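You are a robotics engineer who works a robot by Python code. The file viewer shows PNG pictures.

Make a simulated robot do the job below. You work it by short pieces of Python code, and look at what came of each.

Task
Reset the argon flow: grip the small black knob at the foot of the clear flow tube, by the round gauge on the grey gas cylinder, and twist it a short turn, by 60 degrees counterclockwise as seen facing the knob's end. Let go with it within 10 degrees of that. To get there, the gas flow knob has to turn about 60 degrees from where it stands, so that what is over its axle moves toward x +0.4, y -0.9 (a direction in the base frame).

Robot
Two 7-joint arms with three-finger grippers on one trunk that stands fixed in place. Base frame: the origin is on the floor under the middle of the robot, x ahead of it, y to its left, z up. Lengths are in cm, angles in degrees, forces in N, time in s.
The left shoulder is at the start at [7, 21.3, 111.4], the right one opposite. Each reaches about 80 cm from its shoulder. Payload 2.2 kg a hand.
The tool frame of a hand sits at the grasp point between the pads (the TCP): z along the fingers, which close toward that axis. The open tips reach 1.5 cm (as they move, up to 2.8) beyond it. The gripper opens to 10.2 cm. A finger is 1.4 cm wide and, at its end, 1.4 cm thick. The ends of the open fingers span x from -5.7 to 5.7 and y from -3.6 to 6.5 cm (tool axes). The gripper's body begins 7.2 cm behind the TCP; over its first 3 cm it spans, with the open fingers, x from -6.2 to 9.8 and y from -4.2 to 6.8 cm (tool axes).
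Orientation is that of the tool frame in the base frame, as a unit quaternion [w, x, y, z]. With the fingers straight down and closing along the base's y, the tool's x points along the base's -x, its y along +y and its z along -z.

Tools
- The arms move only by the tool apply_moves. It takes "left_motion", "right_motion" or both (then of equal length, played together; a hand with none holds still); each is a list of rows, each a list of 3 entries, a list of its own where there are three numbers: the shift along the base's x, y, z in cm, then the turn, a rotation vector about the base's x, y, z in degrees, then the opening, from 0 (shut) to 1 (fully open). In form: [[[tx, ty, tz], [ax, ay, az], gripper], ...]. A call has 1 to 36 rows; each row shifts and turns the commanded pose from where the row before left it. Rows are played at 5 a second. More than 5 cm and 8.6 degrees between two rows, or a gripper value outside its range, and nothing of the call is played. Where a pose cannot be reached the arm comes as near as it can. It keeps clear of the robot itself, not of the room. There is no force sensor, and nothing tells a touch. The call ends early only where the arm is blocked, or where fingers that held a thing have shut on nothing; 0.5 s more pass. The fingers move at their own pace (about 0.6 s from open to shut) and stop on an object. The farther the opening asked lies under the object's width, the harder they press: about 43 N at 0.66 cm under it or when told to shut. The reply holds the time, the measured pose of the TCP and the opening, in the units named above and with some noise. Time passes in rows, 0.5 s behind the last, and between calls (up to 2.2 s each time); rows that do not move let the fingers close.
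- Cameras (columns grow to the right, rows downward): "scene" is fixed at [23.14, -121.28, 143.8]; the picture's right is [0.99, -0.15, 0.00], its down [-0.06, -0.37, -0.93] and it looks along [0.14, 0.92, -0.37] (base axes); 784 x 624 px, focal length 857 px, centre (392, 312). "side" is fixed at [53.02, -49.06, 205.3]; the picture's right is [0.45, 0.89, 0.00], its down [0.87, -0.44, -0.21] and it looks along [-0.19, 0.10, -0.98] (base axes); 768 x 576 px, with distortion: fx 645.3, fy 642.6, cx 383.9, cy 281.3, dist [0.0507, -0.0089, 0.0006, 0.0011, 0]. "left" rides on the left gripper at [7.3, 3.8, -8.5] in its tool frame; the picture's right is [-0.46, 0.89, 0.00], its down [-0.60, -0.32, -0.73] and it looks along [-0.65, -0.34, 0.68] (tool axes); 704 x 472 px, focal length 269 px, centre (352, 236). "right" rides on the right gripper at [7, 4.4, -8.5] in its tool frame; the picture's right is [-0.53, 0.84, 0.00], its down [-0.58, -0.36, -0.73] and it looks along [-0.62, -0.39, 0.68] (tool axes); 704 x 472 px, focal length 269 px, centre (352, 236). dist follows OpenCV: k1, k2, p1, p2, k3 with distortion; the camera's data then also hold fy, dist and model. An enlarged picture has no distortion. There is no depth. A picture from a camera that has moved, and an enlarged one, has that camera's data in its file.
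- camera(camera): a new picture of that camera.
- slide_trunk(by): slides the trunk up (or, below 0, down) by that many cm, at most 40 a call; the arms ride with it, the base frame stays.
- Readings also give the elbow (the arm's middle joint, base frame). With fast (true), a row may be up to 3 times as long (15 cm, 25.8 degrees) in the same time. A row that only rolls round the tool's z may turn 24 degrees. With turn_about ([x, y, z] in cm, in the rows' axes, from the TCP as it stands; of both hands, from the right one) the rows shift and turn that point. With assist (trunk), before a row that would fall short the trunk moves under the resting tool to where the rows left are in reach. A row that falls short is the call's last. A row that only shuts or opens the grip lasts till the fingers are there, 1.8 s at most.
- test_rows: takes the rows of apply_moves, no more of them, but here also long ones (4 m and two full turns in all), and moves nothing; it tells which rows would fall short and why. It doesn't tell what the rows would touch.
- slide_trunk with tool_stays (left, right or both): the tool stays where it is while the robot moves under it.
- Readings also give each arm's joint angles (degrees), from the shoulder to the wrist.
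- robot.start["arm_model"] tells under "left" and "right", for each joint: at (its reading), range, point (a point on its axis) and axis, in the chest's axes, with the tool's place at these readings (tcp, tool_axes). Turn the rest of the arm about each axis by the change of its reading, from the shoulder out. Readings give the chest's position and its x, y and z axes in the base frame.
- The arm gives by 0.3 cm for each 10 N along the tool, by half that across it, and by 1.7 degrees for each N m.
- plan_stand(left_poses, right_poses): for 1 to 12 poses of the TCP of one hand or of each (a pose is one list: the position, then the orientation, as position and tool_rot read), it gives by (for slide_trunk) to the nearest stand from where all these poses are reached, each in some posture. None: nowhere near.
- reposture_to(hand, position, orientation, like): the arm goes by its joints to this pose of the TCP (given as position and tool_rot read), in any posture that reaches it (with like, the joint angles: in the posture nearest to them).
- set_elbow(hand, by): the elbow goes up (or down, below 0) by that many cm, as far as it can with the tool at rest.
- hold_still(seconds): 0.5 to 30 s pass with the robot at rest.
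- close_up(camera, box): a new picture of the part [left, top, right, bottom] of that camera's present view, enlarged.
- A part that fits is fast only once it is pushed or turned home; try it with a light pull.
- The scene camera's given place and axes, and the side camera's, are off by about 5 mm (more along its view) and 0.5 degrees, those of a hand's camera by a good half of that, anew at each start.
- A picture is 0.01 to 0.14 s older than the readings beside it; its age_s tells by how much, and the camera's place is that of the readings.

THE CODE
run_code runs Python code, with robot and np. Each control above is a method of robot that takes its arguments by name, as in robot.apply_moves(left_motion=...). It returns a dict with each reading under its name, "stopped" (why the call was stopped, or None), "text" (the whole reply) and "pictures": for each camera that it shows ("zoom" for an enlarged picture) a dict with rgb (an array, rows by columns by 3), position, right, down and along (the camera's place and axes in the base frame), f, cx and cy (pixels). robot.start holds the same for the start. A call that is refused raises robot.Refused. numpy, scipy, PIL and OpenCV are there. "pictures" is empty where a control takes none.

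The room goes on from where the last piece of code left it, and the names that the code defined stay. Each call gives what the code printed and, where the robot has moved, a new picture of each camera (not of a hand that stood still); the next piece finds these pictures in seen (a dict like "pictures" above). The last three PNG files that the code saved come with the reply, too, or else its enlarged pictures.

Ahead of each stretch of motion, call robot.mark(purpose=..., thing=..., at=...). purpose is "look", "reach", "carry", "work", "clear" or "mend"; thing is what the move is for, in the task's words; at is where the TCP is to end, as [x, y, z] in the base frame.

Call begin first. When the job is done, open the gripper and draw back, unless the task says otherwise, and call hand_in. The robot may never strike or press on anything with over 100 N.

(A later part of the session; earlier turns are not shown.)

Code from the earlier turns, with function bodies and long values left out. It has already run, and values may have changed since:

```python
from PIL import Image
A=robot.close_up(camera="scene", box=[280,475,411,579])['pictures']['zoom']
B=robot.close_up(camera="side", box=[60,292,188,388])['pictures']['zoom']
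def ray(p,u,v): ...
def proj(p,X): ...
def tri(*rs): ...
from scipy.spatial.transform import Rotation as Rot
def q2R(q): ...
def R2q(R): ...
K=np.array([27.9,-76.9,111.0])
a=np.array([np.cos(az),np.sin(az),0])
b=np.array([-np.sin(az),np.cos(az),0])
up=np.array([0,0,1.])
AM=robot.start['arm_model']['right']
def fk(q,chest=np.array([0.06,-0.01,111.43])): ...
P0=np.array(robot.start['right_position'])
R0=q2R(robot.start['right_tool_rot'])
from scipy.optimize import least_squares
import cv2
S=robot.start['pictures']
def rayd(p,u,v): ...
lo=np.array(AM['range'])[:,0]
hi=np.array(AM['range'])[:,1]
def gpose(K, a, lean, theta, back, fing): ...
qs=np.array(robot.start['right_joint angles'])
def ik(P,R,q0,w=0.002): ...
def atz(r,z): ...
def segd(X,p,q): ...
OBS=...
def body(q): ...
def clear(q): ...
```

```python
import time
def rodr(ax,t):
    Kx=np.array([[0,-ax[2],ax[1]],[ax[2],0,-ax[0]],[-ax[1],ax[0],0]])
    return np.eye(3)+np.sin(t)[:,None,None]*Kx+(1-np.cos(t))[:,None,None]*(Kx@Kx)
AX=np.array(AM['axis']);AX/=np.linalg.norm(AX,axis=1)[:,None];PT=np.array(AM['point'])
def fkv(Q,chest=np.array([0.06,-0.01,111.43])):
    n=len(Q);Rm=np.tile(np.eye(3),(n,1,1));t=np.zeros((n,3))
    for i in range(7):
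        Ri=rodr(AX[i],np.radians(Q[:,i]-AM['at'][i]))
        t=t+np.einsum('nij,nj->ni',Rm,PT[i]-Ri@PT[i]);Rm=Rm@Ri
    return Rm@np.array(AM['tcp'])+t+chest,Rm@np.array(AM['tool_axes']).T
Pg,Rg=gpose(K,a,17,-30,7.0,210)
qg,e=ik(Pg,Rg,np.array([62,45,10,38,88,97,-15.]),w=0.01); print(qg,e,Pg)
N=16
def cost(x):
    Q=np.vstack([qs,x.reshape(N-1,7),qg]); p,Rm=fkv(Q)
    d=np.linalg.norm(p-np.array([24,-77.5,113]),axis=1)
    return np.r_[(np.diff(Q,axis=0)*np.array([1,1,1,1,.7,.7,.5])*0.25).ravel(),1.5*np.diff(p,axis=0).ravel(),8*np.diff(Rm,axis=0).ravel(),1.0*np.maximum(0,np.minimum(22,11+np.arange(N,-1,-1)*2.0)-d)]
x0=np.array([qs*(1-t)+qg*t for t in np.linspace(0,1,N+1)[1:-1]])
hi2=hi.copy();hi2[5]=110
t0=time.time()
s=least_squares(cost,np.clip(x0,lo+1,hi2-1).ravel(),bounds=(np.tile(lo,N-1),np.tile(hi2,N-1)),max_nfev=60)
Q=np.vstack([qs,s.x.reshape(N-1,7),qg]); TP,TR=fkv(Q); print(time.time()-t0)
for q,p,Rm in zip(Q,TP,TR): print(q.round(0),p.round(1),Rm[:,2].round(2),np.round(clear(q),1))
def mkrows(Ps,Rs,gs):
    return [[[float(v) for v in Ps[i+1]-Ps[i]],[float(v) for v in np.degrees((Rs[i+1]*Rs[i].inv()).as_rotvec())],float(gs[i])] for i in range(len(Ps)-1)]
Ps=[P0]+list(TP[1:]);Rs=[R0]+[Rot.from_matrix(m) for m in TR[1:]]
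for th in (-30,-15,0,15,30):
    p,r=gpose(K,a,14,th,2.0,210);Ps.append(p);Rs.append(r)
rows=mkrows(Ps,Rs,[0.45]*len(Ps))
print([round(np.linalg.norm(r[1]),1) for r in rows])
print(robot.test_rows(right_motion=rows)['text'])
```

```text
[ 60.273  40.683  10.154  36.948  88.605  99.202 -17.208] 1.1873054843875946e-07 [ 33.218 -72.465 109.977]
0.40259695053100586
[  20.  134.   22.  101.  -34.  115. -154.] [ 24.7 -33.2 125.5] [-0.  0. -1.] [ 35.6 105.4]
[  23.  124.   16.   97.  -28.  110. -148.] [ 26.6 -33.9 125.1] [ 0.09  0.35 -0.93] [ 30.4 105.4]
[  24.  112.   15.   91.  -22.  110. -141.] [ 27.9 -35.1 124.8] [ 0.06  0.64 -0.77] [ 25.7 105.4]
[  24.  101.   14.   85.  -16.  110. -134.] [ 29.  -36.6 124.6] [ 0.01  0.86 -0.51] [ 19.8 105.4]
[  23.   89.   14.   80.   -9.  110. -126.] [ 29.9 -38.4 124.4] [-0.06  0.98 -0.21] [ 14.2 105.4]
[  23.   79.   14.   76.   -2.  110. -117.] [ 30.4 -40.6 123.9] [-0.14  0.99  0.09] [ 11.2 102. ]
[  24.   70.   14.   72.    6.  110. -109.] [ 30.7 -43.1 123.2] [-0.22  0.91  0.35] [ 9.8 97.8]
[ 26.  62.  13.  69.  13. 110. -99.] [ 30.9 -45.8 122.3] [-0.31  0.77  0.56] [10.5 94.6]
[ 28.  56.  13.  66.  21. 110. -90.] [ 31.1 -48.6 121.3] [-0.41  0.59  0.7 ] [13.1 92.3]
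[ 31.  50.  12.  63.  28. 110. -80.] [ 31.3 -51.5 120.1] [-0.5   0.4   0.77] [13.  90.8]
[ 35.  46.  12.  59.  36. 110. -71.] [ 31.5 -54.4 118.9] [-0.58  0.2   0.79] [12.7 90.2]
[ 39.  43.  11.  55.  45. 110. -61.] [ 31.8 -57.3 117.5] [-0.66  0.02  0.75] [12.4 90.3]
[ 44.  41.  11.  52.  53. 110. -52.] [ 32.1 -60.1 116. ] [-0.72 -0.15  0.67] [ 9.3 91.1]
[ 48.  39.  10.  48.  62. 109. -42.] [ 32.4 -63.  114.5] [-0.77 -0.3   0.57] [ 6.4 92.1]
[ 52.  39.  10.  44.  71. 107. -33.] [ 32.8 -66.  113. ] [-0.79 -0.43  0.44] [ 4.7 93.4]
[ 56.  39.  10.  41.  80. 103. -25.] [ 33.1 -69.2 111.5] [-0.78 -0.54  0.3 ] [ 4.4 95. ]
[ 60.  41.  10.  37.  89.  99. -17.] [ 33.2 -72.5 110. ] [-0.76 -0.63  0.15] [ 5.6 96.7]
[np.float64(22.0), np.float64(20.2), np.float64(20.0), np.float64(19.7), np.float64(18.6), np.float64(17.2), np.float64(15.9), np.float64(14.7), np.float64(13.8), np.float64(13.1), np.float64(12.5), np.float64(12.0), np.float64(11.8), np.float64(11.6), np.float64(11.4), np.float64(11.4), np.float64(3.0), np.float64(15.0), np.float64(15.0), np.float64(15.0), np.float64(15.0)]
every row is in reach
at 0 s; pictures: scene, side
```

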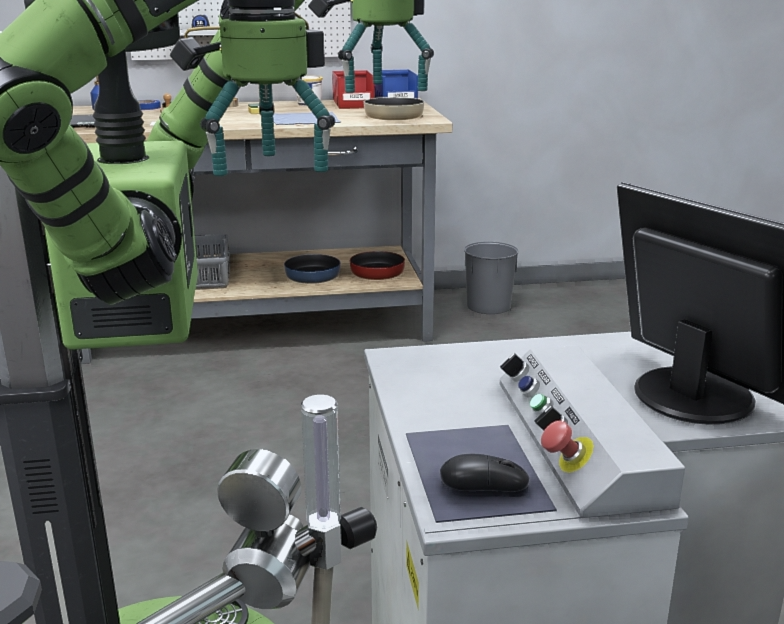

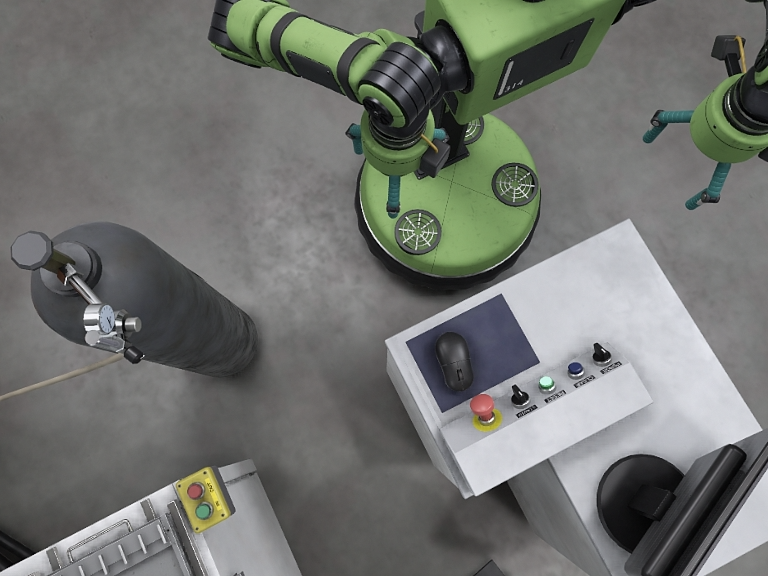

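```python
for fing in (90,-30,210,30,150,270):
    print(fing,np.degrees((gpose(K,a,18,-35,7,fing)[1]*R0.inv()).magnitude()).round(0))
lo_keep=lo.copy()
def maxq1(P,R,dz):
    # largest joint 1 in the start's shoulder posture
    P=P-np.array([0,0,dz])
    def f(q):
        p,Rm,_=fk(q); return np.r_[10*(p-P),200*(Rot.from_matrix(Rm)*R.inv()).as_rotvec(),0.01*(q[0]+20)]
    s=least_squares(f,np.array([-60,130,0,40,-111,104,-120.]),bounds=(lo-20,hi+20)); return s.x,np.linalg.norm(s.fun[:6])/10
for dz in (-6,-10,-14):
  for lean in (16,18,20):
    th0=-30+dz*0.6
    out=[]
    for th in (th0,th0+60):
        P,R=gpose(K,a,lean,th,2.0,-30); q,e=maxq1(P,R,dz); out.append((q.round(0).tolist(),round(float(e),2)))
    print(dz,lean,out)
for fing,q7 in ((90,-77),):
    Pg2,Rg2=gpose(K,a,17,-30,7.0,fing)
    qg2,e=ik(Pg2,Rg2,np.array([62,45,10,38,-92,-97,q7*1.]),w=0.01); print(qg2,e)
    def cost2(x):
        Q=np.vstack([qs,x.reshape(N-1,7),qg2]); p,Rm=fkv(Q)
        return np.r_[(np.diff(Q,axis=0)*np.array([1,1,1,1,.7,.7,.5])*0.25).ravel(),1.5*np.diff(p,axis=0).ravel(),15*np.diff(Rm,axis=0).ravel()]
    x0=np.array([qs*(1-t)+qg2*t for t in np.linspace(0,1,N+1)[1:-1]])
    s=least_squares(cost2,np.clip(x0,lo+1,hi2-1).ravel(),bounds=(np.tile(lo,N-1),np.tile(hi2,N-1)),max_nfev=60)
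    Q2=np.vstack([qs,s.x.reshape(N-1,7),qg2]); TP2,TR2=fkv(Q2)
    for q,p,Rm in zip(Q2,TP2,TR2): print(q.round(0),p.round(1),Rm[:,2].round(2),np.round(clear(q),1))
    print(np.linalg.norm(np.diff(TP2,axis=0),axis=1).sum(),np.degrees((Rot.from_matrix(TR2[1:])*Rot.from_matrix(TR2[:-1]).inv()).magnitude()).sum())
```

```text
90 100.0
-30 139.0
210 146.0
30 110.0
150 115.0
270 176.0
-6 16 [([-60.0, 130.0, 0.0, 38.0, -119.0, 105.0, -103.0], 0.0), ([-52.0, 131.0, 0.0, 36.0, -109.0, 102.0, -166.0], 0.0)]
-6 18 [([-56.0, 129.0, 0.0, 43.0, -122.0, 106.0, -101.0], 0.0), ([-48.0, 130.0, 0.0, 42.0, -111.0, 102.0, -164.0], 0.0)]
-6 20 [([-53.0, 128.0, 0.0, 48.0, -126.0, 107.0, -99.0], 0.0), ([-44.0, 129.0, 0.0, 46.0, -113.0, 102.0, -162.0], 0.0)]
-10 16 [([-57.0, 131.0, 0.0, 34.0, -122.0, 104.0, -107.0], 0.0), ([-52.0, 133.0, 0.0, 30.0, -110.0, 101.0, -170.0], 0.0)]
-10 18 [([-53.0, 130.0, 0.0, 40.0, -126.0, 105.0, -104.0], 0.0), ([-46.0, 132.0, 0.0, 37.0, -113.0, 101.0, -168.0], 0.0)]
-10 20 [([-50.0, 129.0, 0.0, 46.0, -129.0, 106.0, -103.0], 0.0), ([-42.0, 131.0, 0.0, 42.0, -115.0, 102.0, -166.0], 0.0)]
-14 16 [([-58.0, 133.0, 0.0, 26.0, -123.0, 101.0, -112.0], 0.0), ([-60.0, 136.0, -1.0, 12.0, -106.0, 97.0, -180.0], 0.02)]
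-14 18 [([-52.0, 131.0, 0.0, 35.0, -127.0, 103.0, -108.0], 0.0), ([-48.0, 134.0, 0.0, 28.0, -113.0, 99.0, -173.0], 0.0)]
-14 20 [([-48.0, 130.0, 0.0, 41.0, -131.0, 105.0, -107.0], 0.0), ([-42.0, 133.0, 0.0, 35.0, -115.0, 100.0, -171.0], 0.0)]
[ 60.223  40.675  10.159  37.007 -91.381 -99.221 -77.233] 3.01614745459364e-08
[  20.  134.   22.  101.  -34.  115. -154.] [ 24.7 -33.2 125.5] [-0.  0. -1.] [ 35.6 105.4]
[  23.  120.   27.  101.  -42.  110. -146.] [ 27.7 -35.1 125.4] [ 0.25  0.15 -0.96] [ 29.2 105.4]
[  23.  104.   37.  101.  -52.  110. -138.] [ 29.8 -37.6 125.5] [ 0.45  0.27 -0.85] [ 23.9 105.4]
[  21.   90.   48.  103.  -62.  108. -134.] [ 31.6 -40.3 125.5] [ 0.63  0.36 -0.69] [ 19.8 105.4]
[  19.   78.   57.  106.  -71.  104. -133.] [ 33.3 -43.1 125.4] [ 0.79  0.4  -0.46] [ 16.9 102. ]
[  15.   66.   65.  109.  -78.   95. -133.] [ 34.8 -46.  125.1] [ 0.9   0.38 -0.2 ] [16.2 96.1]
[  11.   55.   69.  113.  -83.   81. -134.] [ 36.  -49.  124.7] [0.95 0.29 0.07] [16.7 90.6]
[   8.   44.   69.  116.  -87.   63. -135.] [ 36.8 -51.9 124.2] [0.93 0.14 0.33] [15.3 86.1]
[   5.   36.   65.  118.  -91.   43. -134.] [ 37.3 -54.8 123.5] [ 0.85 -0.05  0.53] [15.5 82.8]
[   4.   31.   58.  118.  -97.   20. -131.] [ 37.5 -57.6 122.5] [ 0.69 -0.25  0.67] [15.2 80.9]
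[   5.   28.   49.  114. -103.   -3. -126.] [ 37.3 -60.2 121.3] [ 0.49 -0.43  0.76] [13.3 80.2]
[  10.   28.   41.  107. -109.  -24. -119.] [ 37.  -62.7 119.7] [ 0.24 -0.56  0.79] [11.7 80.4]
[  17.   29.   34.   96. -112.  -45. -112.] [ 36.4 -65.  117.9] [-0.01 -0.64  0.77] [ 9.6 81.7]
[  25.   32.   28.   83. -111.  -63. -106.] [ 35.8 -67.1 116. ] [-0.26 -0.69  0.68] [ 7.7 84. ]
[  36.   35.   22.   69. -107.  -78.  -98.] [ 35.1 -69.  114. ] [-0.48 -0.69  0.54] [ 6.4 87.3]
[  47.   38.   16.   53. -101.  -91.  -89.] [ 34.2 -70.9 112. ] [-0.65 -0.67  0.36] [ 5.7 91.6]
[ 60.  41.  10.  37. -91. -99. -77.] [ 33.2 -72.5 110. ] [-0.76 -0.63  0.15] [ 5.6 96.7]
49.14963592084453 265.7958041585151
at 0 s; pictures: none, as the robot has not moved
```

```python
from scipy.spatial.transform import Slerp
def reach_path(Pa,Ra,Pb,Rb,n,ctrl):
    sl=Slerp([0,1],Rot.concatenate([Ra,Rb])); T=np.linspace(0,1,n+1)
    w=np.minimum(1,np.minimum(np.arange(1,n+1),np.arange(n,0,-1))/3.0); T=np.r_[0,np.cumsum(w)]/w.sum(); T[-1]=1
    return [(1-t)**2*Pa+2*t*(1-t)*ctrl+t*t*Pb for t in T],[sl(t) for t in T]
for dz in (-4,-6,-8):
  for lean in (13,14,15,16,17):
    Kt=K-np.array([0,0,dz]); th0=-30+0.6*dz; fing=-36
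    Pp,Rp=gpose(Kt,a,lean+2,th0,7.0,fing)
    Ps,Rs=reach_path(P0,R0,Pp,Rp,20,Pp+np.array([7,12,1]))
    for th in (0,15,30,45,60,66):
        p,r=gpose(Kt,a,lean,th0+th,2.1,fing);Ps.append(p);Rs.append(r)
    rows=mkrows(Ps,Rs,[0.45]*len(Ps))
    print(dz,lean,robot.test_rows(right_motion=rows)['text'][:230])
print([round(float(np.linalg.norm(r[1])),1) for r in rows],[round(float(np.linalg.norm(r[0])),1) for r in rows])
```

```text
-4 13 right hand would fall short: row 20, 21 (row 20: joint 1 at its end (1 is at the shoulder); short by 0.5 cm and 2.0 degrees; another posture of the arm reaches the last pose; with assist the robot looks for a place from which the 
-4 14 every row is in reach
-4 15 every row is in reach
-4 16 every row is in reach
-4 17 every row is in reach
-6 13 every row is in reach
-6 14 every row is in reach
-6 15 every row is in reach
-6 16 every row is in reach
-6 17 every row is in reach
-8 13 right hand would fall short: row 26 (row 26: joint 1, 7 at its end (1 is at the shoulder); short by 0.1 cm and 4.0 degrees; the last pose is in reach with the trunk moved by 5.0 cm; with assist the robot looks for a place from whi
-8 14 every row is in reach
-8 15 every row is in reach
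-8 16 every row is in reach
-8 17 every row is in reach
[2.6, 5.3, 7.9, 7.9, 7.9, 7.9, 7.9, 7.9, 7.9, 7.9, 7.9, 7.9, 7.9, 7.9, 7.9, 7.9, 7.9, 7.9, 5.3, 2.6, 2.0, 15.0, 15.0, 15.0, 15.0, 6.0] [1.2, 2.3, 3.3, 3.2, 3.0, 2.9, 2.7, 2.6, 2.5, 2.3, 2.2, 2.1, 2.0, 1.9, 1.8, 1.7, 1.6, 1.6, 1.0, 0.5, 4.9, 0.2, 0.2, 0.2, 0.2, 0.1]
at 0 s; pictures: scene, side
```

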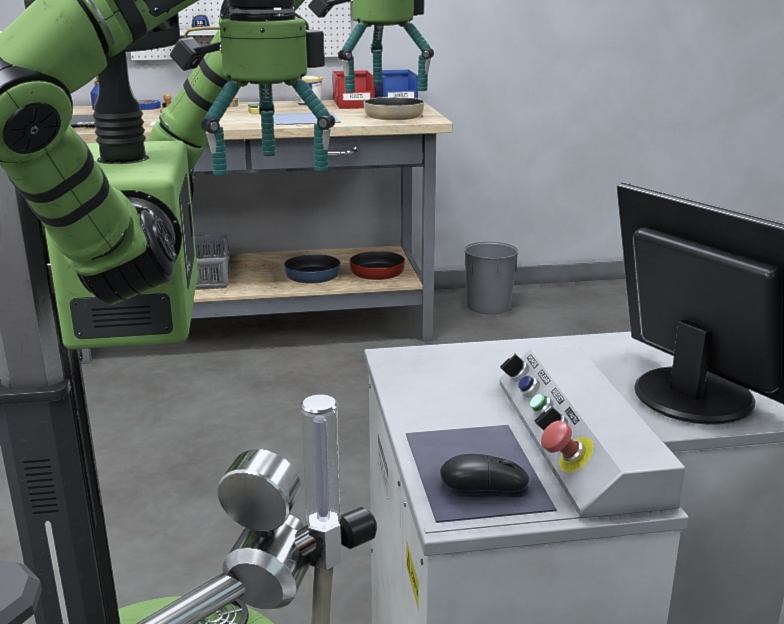

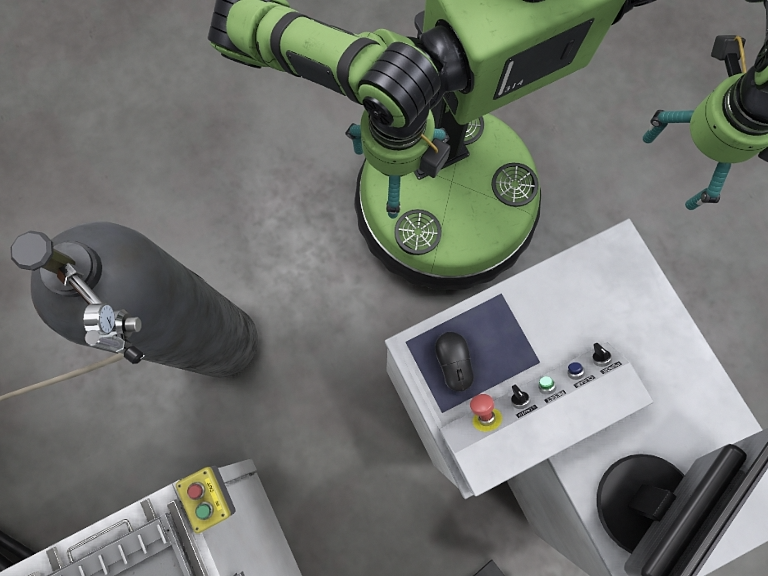

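```python
from scipy.spatial import ConvexHull
def axes(azd):
    z=np.radians(azd); return np.array([np.cos(z),np.sin(z),0]),np.array([-np.sin(z),np.cos(z),0])
def knobrings(Kc,azd,r,h,c,n=48):
    a_,b_=axes(azd); t=np.linspace(0,2*np.pi,n,endpoint=False); cir=np.outer(np.cos(t),b_)+np.outer(np.sin(t),up)
    return [Kc+a_*s+cir*rr for s,rr in ((-h-c,r-c),(-h,r),(h,r),(h+c,r-c))]
def hulld(p,X,pts):
    H=ConvexHull(proj(p,X)); return (np.array(pts)@H.equations[:,:2].T+H.equations[:,2]).max(1)
silA=[(366,241),(425,215),(487,190),(512,199),(540,220),(566,258),(582,310),(579,345),(569,378),(500,410),(420,446),(367,420)]
silB=[(437,321),(460,335),(492,359),(497,378),(489,402),(462,428),(447,432),(432,431),(410,414),(383,392),(380,370),(391,346),(415,327)]
def f(x):
    X=np.vstack(knobrings(x[:3],*x[3:7])); n=np.cross(ray(A,462,318)[1],ray(B,438,377)[1]); n/=np.linalg.norm(n)
    return np.r_[hulld(A,X+n*x[7],silA)/2.5,hulld(B,X-n*x[7],silB)]
s=least_squares(f,np.r_[K,25,1.1,.8,.3,0]); print(s.x,np.abs(s.fun).max()); kx=s.x
n=np.cross(ray(A,462,318)[1],ray(B,438,377)[1]); n/=np.linalg.norm(n)
KA=kx[:3]+n*kx[7]; KB=kx[:3]-n*kx[7]
def draw(p,curves,box,sc,name):
    im=cv2.resize(np.ascontiguousarray(p['rgb'][box[1]:box[3],box[0]:box[2]]),None,fx=sc,fy=sc,interpolation=cv2.INTER_CUBIC)
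    for X in curves:
        uv=(proj(p,X)-box[:2])*sc
        cv2.polylines(im,[np.round(uv*16).astype(np.int32)],True,(255,60,0),1,cv2.LINE_AA,4)
    Image.fromarray(im).save(name)
draw(B,knobrings(KB,*kx[3:7]),[360,300,520,450],5,'kB.png')
draw(A,knobrings(KA,*kx[3:7]),[150,150,650,580],1.5,'kA.png')
dz=-6;th0=-33;fing=-36
Pp,Rp=gpose(K,a,17,th0,7.0,fing)
Ps,Rs=reach_path(P0,R0,Pp-[0,0,dz],Rp,20,Pp-[0,0,dz]+np.array([7,12,1]))
q=qs.copy()
for p,r in zip(Ps,Rs):
    q,e=ik(p,r,q); X,rr=body(q); X=X+[0,0,dz]
    print(q.round(0),round(e,2),(p+[0,0,dz]).round(1),min((segd(X,p_,q_)-rr-r_).min() for p_,q_,r_ in OBS).round(1),(X[:,2]-rr).min().round(1))
```

```text
[ 27.858 -76.989 111.243  26.964   1.072   0.821   0.284   0.335] 0.8752802399071697
[  20.  135.   21.  101.  -33.  115. -155.] 0.0 [ 24.6 -33.2 119.5] 33.6 99.4
[  20.  135.   20.  101.  -36.  115. -155.] 0.0 [ 25.1 -34.2 119.2] 33.6 99.4
[  19.  135.   18.  102.  -42.  114. -155.] 0.0 [ 26.2 -36.2 118.6] 33.6 99.4
[  18.  135.   16.  102.  -49.  112. -154.] 0.0 [ 27.8 -39.1 117.7] 32.2 99.4
[  16.  136.   13.  103.  -57.  110. -153.] 0.0 [ 29.2 -41.9 116.8] 29.2 99.4
[  14.  137.   10.  103.  -63.  108. -151.] 0.0 [ 30.4 -44.6 116.1] 26.5 99.4
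[  12.  138.    8.  104.  -70.  105. -147.] 0.0 [ 31.5 -47.2 115.3] 24.0 99.4
[   9.  139.    5.  104.  -76.  103. -143.] 0.0 [ 32.5 -49.7 114.6] 21.7 99.4
[   5.  139.    3.  103.  -82.  101. -138.] 0.0 [ 33.3 -52.1 114. ] 19.6 99.4
[   1.  140.    0.  102.  -87.   99. -133.] 0.0 [ 34.  -54.5 113.3] 17.8 99.4
[  -3.  141.   -2.  101.  -92.   99. -127.] 0.0 [ 34.6 -56.7 112.8] 16.1 99.4
[  -8.  142.   -4.   98.  -96.   98. -122.] 0.0 [ 35.  -58.8 112.3] 14.5 99.4
[ -13.  142.   -5.   95.  -99.   98. -116.] 0.0 [ 35.3 -60.9 111.8] 13.2 99.4
[ -19.  142.   -7.   91. -102.   99. -111.] 0.0 [ 35.4 -62.8 111.4] 11.9 99.4
[ -25.  142.   -8.   86. -104.  100. -106.] 0.0 [ 35.4 -64.7 111. ] 10.7 99.4
[ -31.  142.   -9.   79. -106.  101. -102.] 0.0 [ 35.2 -66.4 110.7] 9.6 99.4
[ -38.  141.   -9.   72. -107.  102.  -98.] 0.0 [ 34.9 -68.1 110.4] 8.6 99.1
[ -45.  140.   -9.   63. -107.  103.  -96.] 0.0 [ 34.5 -69.7 110.2] 7.6 98.1
[ -54.  139.   -9.   52. -107.  104.  -95.] 0.0 [ 33.9 -71.1 110. ] 6.6 97.3
[ -61.  139.   -8.   43. -106.  104.  -95.] 0.0 [ 33.5 -72.1 109.9] 6.0 96.9
[ -65.  138.   -7.   37. -105.  104.  -96.] 0.0 [ 33.2 -72.5 109.9] 5.6 96.8
at 0 s; pictures: kB.png, kA.png
```

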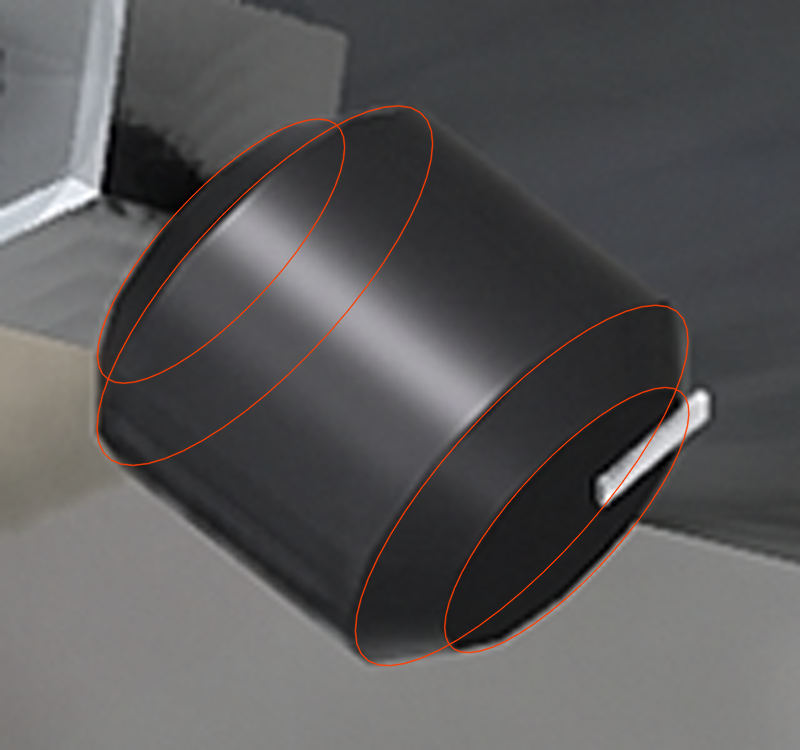

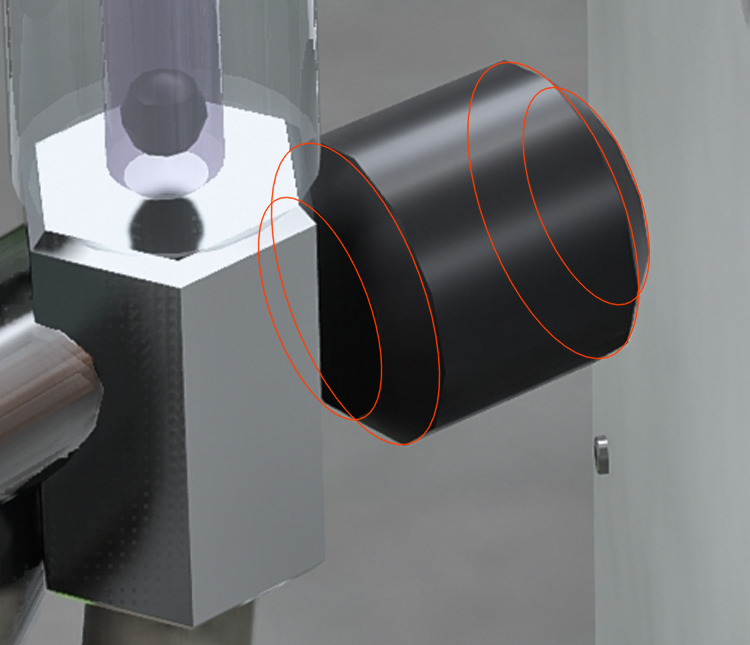

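```python
a,b=axes(26.3); K=np.array([27.86,-76.9,111.0])
Pp,Rp=gpose(K,a,16,th0,7.0,fing)
robot.mark(purpose="reach",thing="gas flow knob",at=[float(v) for v in gpose(K,a,14,th0,2.1,fing)[0]])
r=robot.slide_trunk(by=-6); print(r['text'])
Pc=np.array(r['right_position']);Rc=q2R(r['right_tool_rot'])
Ps,Rs=reach_path(Pc,Rc,Pp,Rp,20,Pp+np.array([7,12,1]))
rows=mkrows(Ps,Rs,np.r_[np.linspace(1,0.45,15)[1:],[0.45]*6])
t=robot.test_rows(right_motion=rows)['text'];print(t)
if t.startswith('every'):
    r=robot.apply_moves(right_motion=rows); print(r['text'],r['stopped']); print(Pp,R2q(Rp))
    rp=r
    A1=robot.close_up(camera="scene", box=[290,440,486,596])['pictures']['zoom']
    B1=robot.close_up(camera="side", box=[85,315,213,411])['pictures']['zoom']
    C1=robot.close_up(camera="right", box=[234,90,470,248])['pictures']['zoom']
```

```text
clock: 1.4
left_position: [41.34, -0.08, 122.85]
left_tool_rot: [0.001, 0.0, 1.0, -0.001]
left_opening: 9.99
left_joint angles: [147.1, -3.3, -113.1, 43.5, -32.1, 115.3, -131.6]
left_elbow: [24.13, 16.94, 129.61]
right_position: [24.53, -33.12, 119.52]
right_tool_rot: [0.0, 0.0, 1.0, -0.001]
right_opening: 9.95
right_joint angles: [19.8, 134.3, 21.6, 101.1, -33.6, 115.2, -154.4]
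right_elbow: [1.93, -42.1, 126.84]
trunk travel left (down, up): [-59.2, 34.8]
chest position: [-0.11, -0.04, 105.45]
chest axes: [[1.0, 0.0, 0.0002], [0.0, 1.0, -0.0001], [-0.0002, 0.0001, 1.0]]
every row is in reach
clock: 6.0
left_position: [41.36, -0.08, 122.82]
left_tool_rot: [0.001, 0.0, 1.0, -0.001]
left_opening: 9.99
left_joint angles: [147.2, -3.3, -113.1, 43.7, -32.1, 115.2, -131.5]
left_elbow: [24.25, 17.2, 129.96]
right_position: [33.34, -72.55, 109.84]
right_tool_rot: [-0.116, -0.557, -0.336, 0.751]
right_opening: 4.4
right_joint angles: [-63.8, 137.4, -5.2, 37.8, -107.7, 104.8, -95.8]
right_elbow: [28.02, -41.75, 112.78]
right joints allow a turn about the tool's z of: [270.0, -70.0]
trunk travel left (down, up): [-59.2, 34.8]
chest position: [-0.1, -0.05, 105.45]
chest axes: [[1.0, 0.0, 0.0], [0.0, 1.0, 0.0], [0.0, 0.0, 1.0]] None
[ 33.175 -72.468 109.949] [0.1172983366407343, 0.5592106293182181, 0.33499558252966627, -0.7492012626554022]
at 6 s; pictures: scene, right, left, side, 045_zoom.png, 046_zoom.png, 047_zoom.png
```

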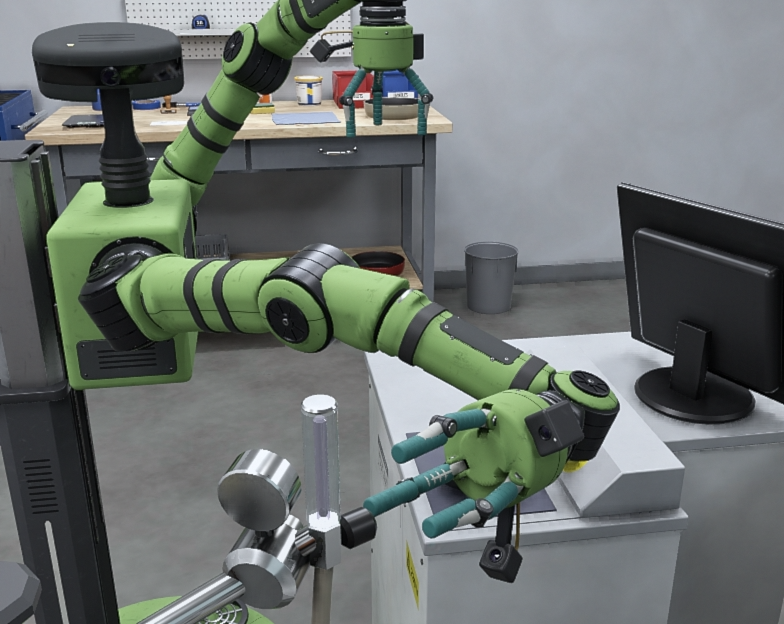

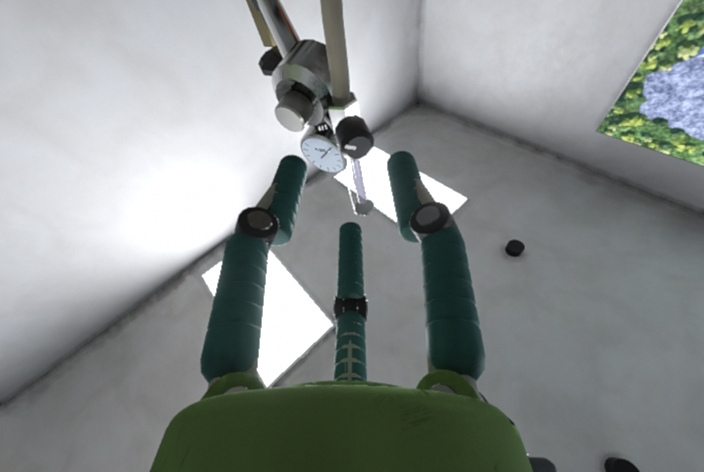

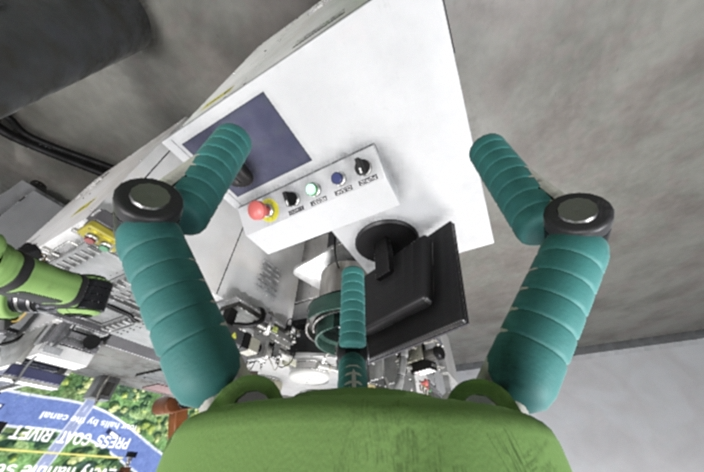

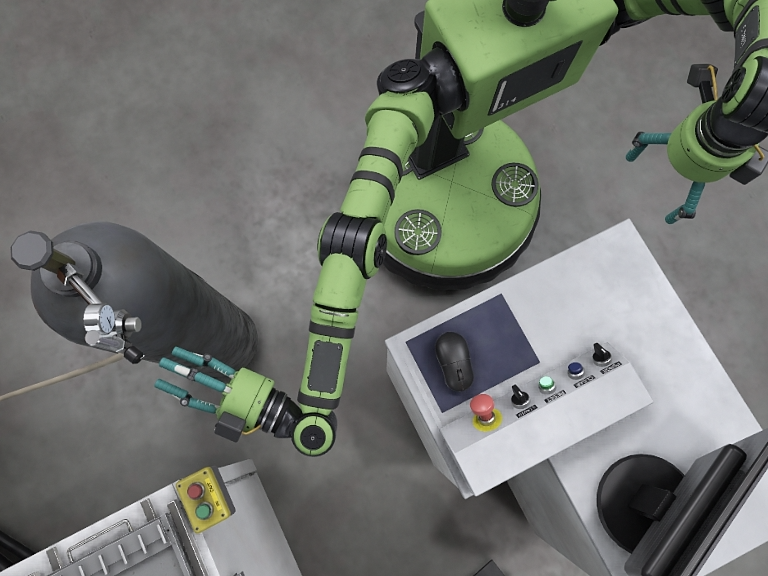

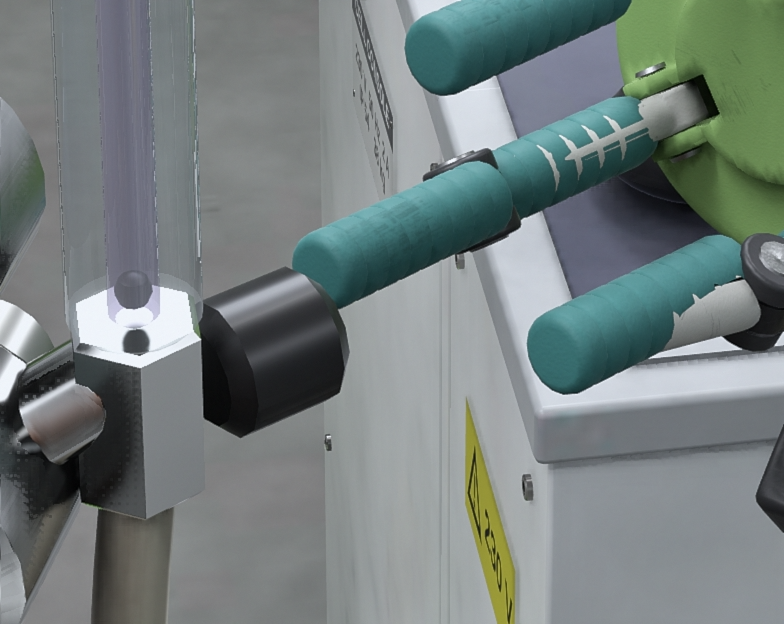

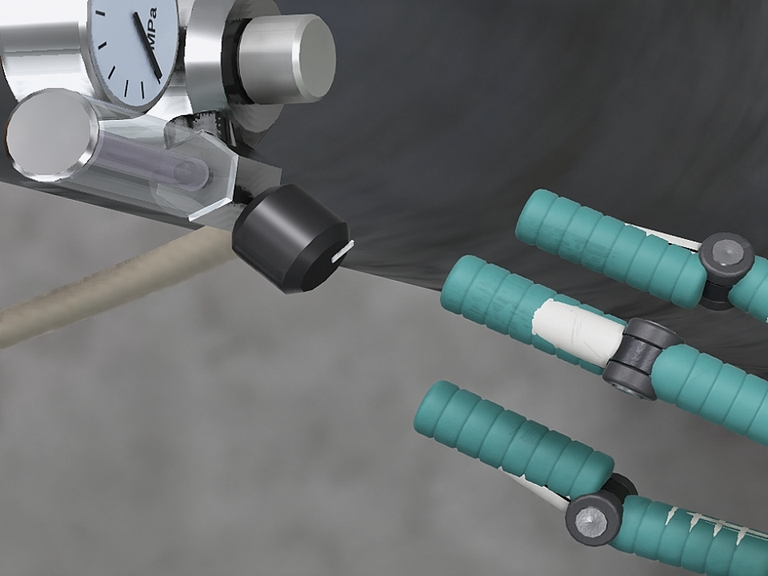

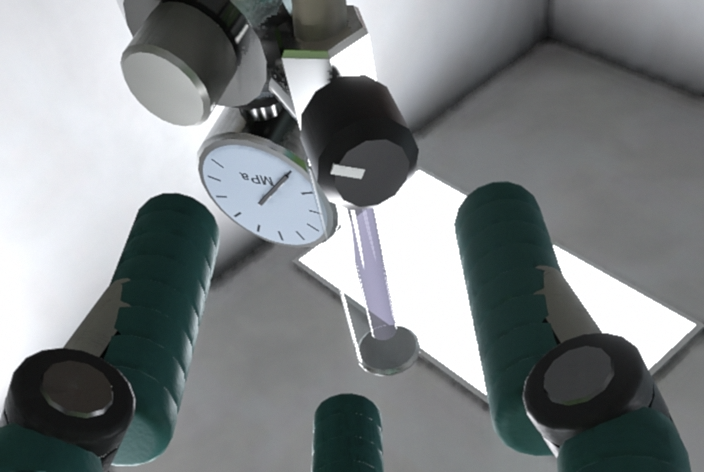

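```python
Pc=np.array(rp['right_position']);Rc=q2R(rp['right_tool_rot'])
def finger(P,R,an,rad,zt,fr=0.7,ch=0.25,z0=-2.0):
    t=np.linspace(0,2*np.pi,36,endpoint=False); c=np.array([np.cos(np.radians(an)),np.sin(np.radians(an)),0])*rad
    return [P+R.apply(c+np.c_[rr*np.cos(t),rr*np.sin(t),np.full(36,zz)]) for zz,rr in ((zt,fr-ch),(zt-0.3*ch,fr-0.3*ch),(zt-ch,fr),(z0,fr))]
fA={210:[(405,48),(410,26),(424,13),(412,76),(428,92),(446,95),(520,67),(600,30)],-30:[(293,262),(299,241),(316,230),(400,193),(400,283),(345,306)],90:[(528,346),(533,323),(550,311),(630,275),(535,373),(553,391),(572,393),(640,364)]}
fB={-30:[(515,228),(521,210),(531,192),(543,189),(600,212),(522,242),(590,270),(670,300)],210:[(441,293),(448,275),(458,258),(470,255),(540,284),(446,307),(520,338)],90:[(414,420),(421,401),(432,384),(444,380),(520,414),(590,445),(420,433),(490,465)]}
fC={-30:[(172,193),(195,196),(213,210),(219,232),(150,199),(138,215),(120,265),(205,300),(186,370)],90:[(498,182),(475,190),(459,209),(456,232),(520,186),(535,199),(550,245),(468,300),(482,370)],210:[(347,393),(328,398),(315,413),(368,398),(379,412),(312,455),(383,455)]}
def conv(p,q,pts): 
    return [tuple(proj(q,ray(p,u,v)[0]+50*ray(p,u,v)[1])[0]) for u,v in pts]
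sA=conv(A,A1,silA); sB=conv(B,B1,silB)
sC=[(339,76),(364,76),(386,87),(402,118),(417,150),(415,170),(400,190),(379,204),(352,208),(330,200),(319,183),(309,150),(301,119),(315,92)]
def f(x):
    Kc=x[:3];res=[]
    X=np.vstack(knobrings(Kc,x[3],*kx[4:7]))
    for i,(p,fp,sp,w,pr) in enumerate(((A1,fA,sA,1/1.5,0.7),(B1,fB,sB,1,0.9),(C1,fC,sC,1/1.5,0.3))):
        o=x[7+3*i:10+3*i]
        res+=list(w*hulld(p,X+o,sp))
        for an,pts in fp.items(): res+=list(w*hulld(p,np.vstack(finger(Pc,Rc,an,x[4],x[5],x[6]))+o,pts))
        res+=list(o/pr)
    return np.array(res)
s=least_squares(f,np.r_[K,26.3,2.9,2.7,0.7,np.zeros(9)]); x=s.x; print(x,np.abs(s.fun).max(),s.fun.std())
K2=x[:3].copy(); az2=x[3]; oA,oB,oC=x[7:10].copy(),x[10:13].copy(),x[13:16].copy(); fx=x.copy()
print('knob in tool',Rc.inv().apply(K2-Pc))
for p,o,nm in ((A1,oA,'a'),(B1,oB,'b'),(C1,oC,'c')):
    cur=knobrings(K2+o,az2,*kx[4:7])
    for an in (90,-30,210): cur+=finger(Pc+o,Rc,an,*x[4:7])[::2]
    draw(p,cur,[100,0,700,470],1.5,nm+'.png')
def onface(p,o,u,v,s=1.17):
    a_,b_=axes(az2); O,d=ray(p,u,v); c=K2+o+a_*s; X=O+d*((c-O)@a_)/(d@a_)-c; return np.array([X@b_,X[2]])
for p,o,p1,p2 in ((C1,oC,(364,174),(332,170)),(B1,oB,(333,261),(353,243))):
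    u1,u2=onface(p,o,*p1),onface(p,o,*p2); print(u1,u2,np.degrees(np.arctan2(*(u2-u1)[::-1])))
```

```text
[ 27.701 -77.823 110.568  27.275   3.021   3.277   0.677  -0.146   1.077
   0.611   0.431   0.716   0.459  -0.303   0.242   0.586] 3.8826581246240908 1.0925345335293621
knob in tool [0.271 0.576 7.728]
[ 0.163 -0.103] [ 0.777 -0.424] -27.58305912940654
[ 0.187 -0.003] [ 0.765 -0.312] -28.20232898621546
at 6 s; pictures: a.png, b.png, c.png
```

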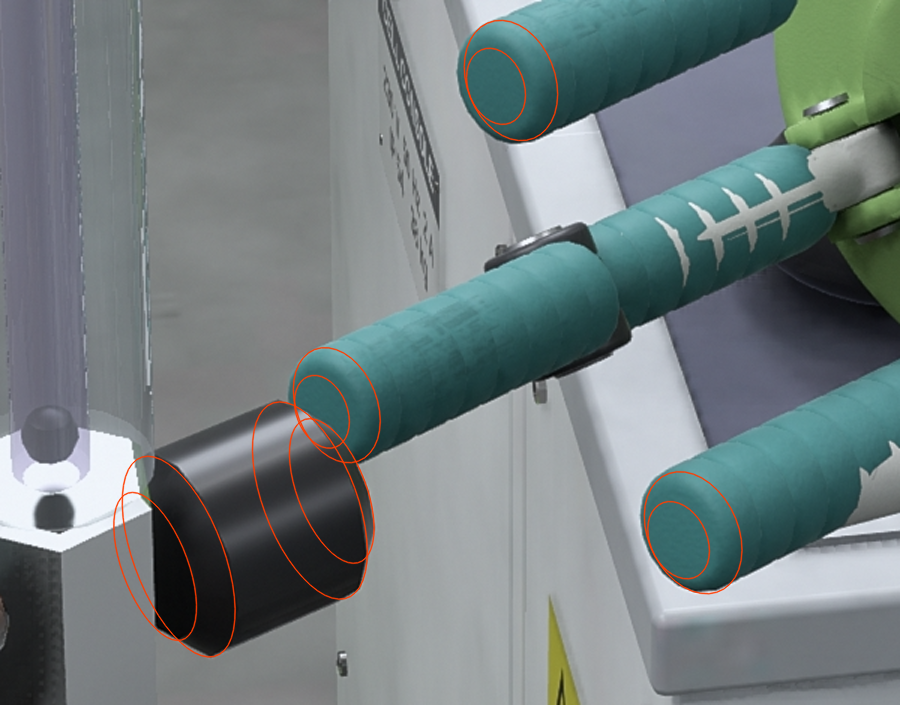

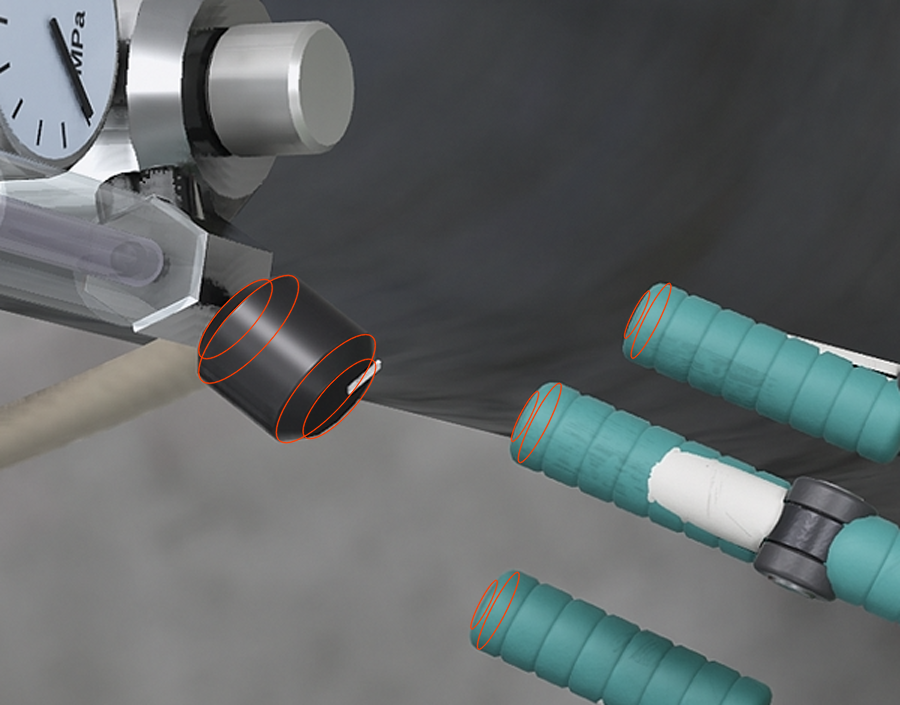

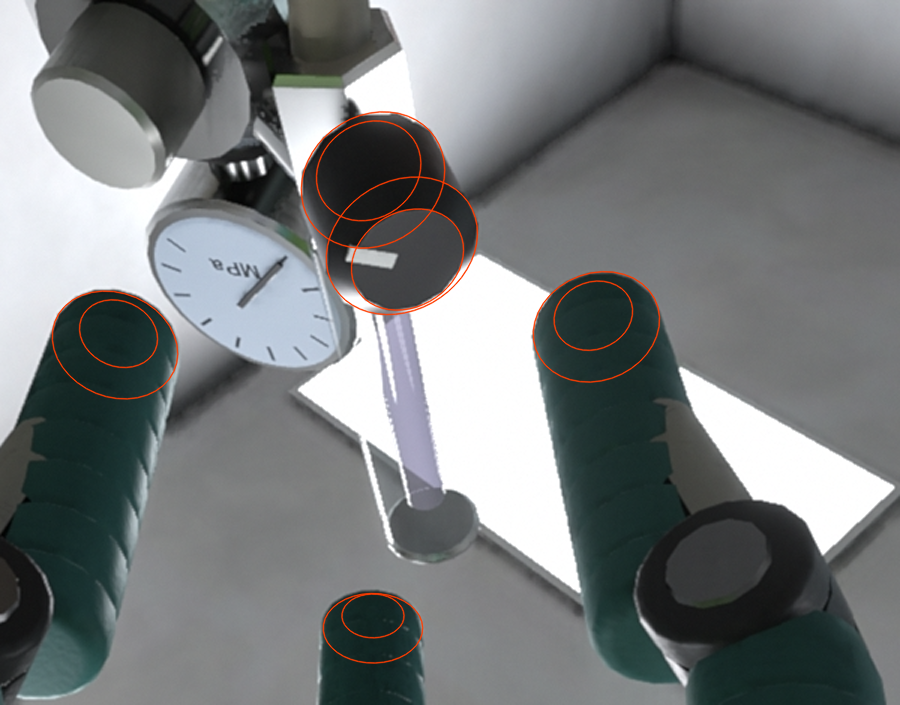

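```python
s=least_squares(lambda x:np.r_[f(x),100*(x[5]-2.72)],fx); x=s.x; print(x,np.abs(s.fun).max(),s.fun.std())
K2=x[:3].copy(); az2=x[3]; oA,oB,oC=x[7:10].copy(),x[10:13].copy(),x[13:16].copy(); fx=x.copy()
print('knob in tool',Rc.inv().apply(K2-Pc))
a,b=axes(26.6)
for lean in (12,13,14,15):
    Pg,Rg=gpose(K2,a,lean,th0,2.05,fing)
    Ps,Rs=reach_path(Pc,Rc,Pg,Rg,7,Pg-Rg.apply([0,0,3.5]))
    for th in np.arange(6,70,6):
        p,r_=gpose(K2,a,lean,th0+th,2.05,fing);Ps.append(p);Rs.append(r_)
    print(lean,robot.test_rows(right_motion=mkrows(Ps,Rs,[0.4]*len(Ps)))['text'][:200])
    print([maxq1(*(lambda t:(t[0]+[0.16,0.04,0],t[1]))(gpose(K2,a,lean,th0+th,2.05,fing)),-6)[0].round(0) for th in (0,30,60)])
```

```text
[ 28.123 -77.47  110.482  27.27    3.02    2.721   0.677  -0.568   0.721
   0.7     0.017   0.371   0.573  -0.717  -0.105   0.665] 3.8653558271227553 1.1055857602358643
knob in tool [0.271 0.576 7.171]
12 right hand would fall short: row 6 (row 6: joint 1 at its end (1 is at the shoulder); short by 0.8 cm and 1.0 degrees; another posture of the arm reaches the last pose; with assist the robot looks for
[array([ -72.,  133.,    0.,   21., -109.,  100., -104.]), array([ -62.,  132.,    0.,   30., -110.,  101., -131.]), array([ -69.,  133.,   -0.,   15., -100.,   98., -169.])]
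13 every row is in reach
[array([ -68.,  132.,    0.,   27., -112.,  101., -101.]), array([ -59.,  131.,    0.,   35., -112.,  101., -129.]), array([ -62.,  133.,    0.,   24., -103.,   99., -165.])]
14 every row is in reach
[array([ -65.,  131.,    0.,   31., -114.,  102.,  -99.]), array([ -56.,  131.,    0.,   38., -114.,  101., -128.]), array([ -59.,  132.,    0.,   29., -105.,   99., -163.])]
15 every row is in reach
[array([ -62.,  131.,    0.,   35., -116.,  102.,  -98.]), array([ -54.,  130.,    0.,   41., -116.,  102., -127.]), array([ -55.,  132.,    0.,   33., -107.,  100., -161.])]
at 6 s; pictures: scene, side
```

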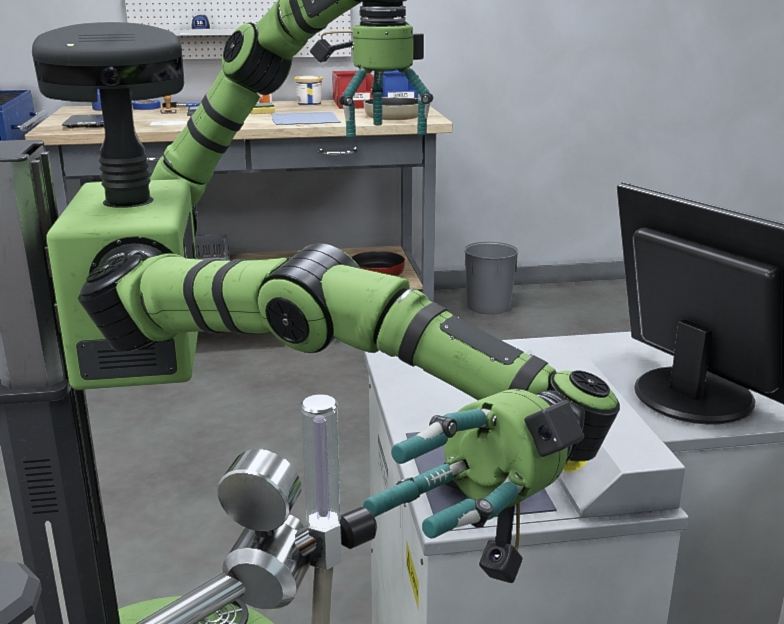

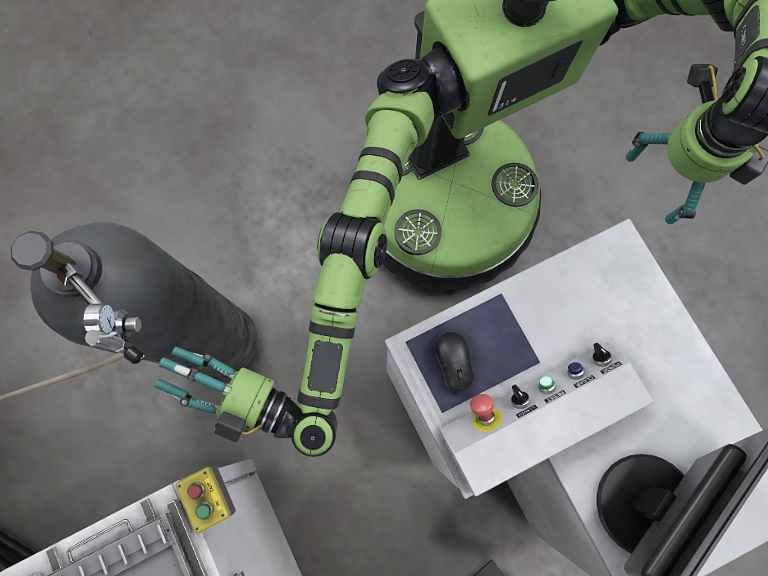

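```python
lean=15;th0=-31
Pg,Rg=gpose(K2,a,lean,th0,2.05,fing)
robot.mark(purpose="reach",thing="gas flow knob",at=[float(v) for v in Pg])
Ps,Rs=reach_path(Pc,Rc,Pg,Rg,7,Pg-Rg.apply([0,0,3.0]))
rows=mkrows(Ps,Rs,[0.41,0.36,0.36,0.36,0.36,0.36,0.36])
r=robot.apply_moves(right_motion=rows); rg=r
def rep(r): print({k:v for k,v in r.items() if k.startswith('right') or k in('stopped','chest position')})
rep(r); print(Pg,R2q(Rg))
def shots():
    return (robot.close_up(camera="scene", box=[290,440,486,596])['pictures']['zoom'],robot.close_up(camera="side", box=[85,315,213,411])['pictures']['zoom'],robot.close_up(camera="right", box=[264,125,440,243])['pictures']['zoom'])
A2,B2,C2=shots()
Pn=np.array(r['right_position']);Rn=q2R(r['right_tool_rot'])
print('knob in tool',Rn.inv().apply(K2-Pn))
for p,o,nm in ((A2,oA,'a'),(B2,oB,'b'),(C2,oC,'c')):
    cur=knobrings(K2+o,az2,*kx[4:7])[1:]
    for an in (90,-30,210): cur+=finger(Pn+o,Rn,an,r['right_opening']/2+0.82,2.77,0.68)[2:3]
    draw(p,cur,[50,0,650,470],1.5,nm+'.png')
```

```text
{'stopped': None, 'right_position': [29.53, -76.13, 110.24], 'right_tool_rot': [-0.106, -0.562, -0.345, 0.744], 'right_opening': 3.53, 'right_joint angles': [-60.4, 132.7, -8.2, 37.5, -109.0, 100.1, -97.6], 'right_elbow': [25.88, -43.91, 112.9], "right joints allow a turn about the tool's z of": [270.0, -70.0], 'chest position': [-0.11, -0.05, 105.45]}
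[ 29.69  -76.176 110.209] [0.10258792193115167, 0.5600679129494419, 0.3459380024146322, -0.7457389286095225]
knob in tool [-0.042  0.127  1.953]
at 8 s; pictures: scene, right, side, a.png, b.png, c.png
```

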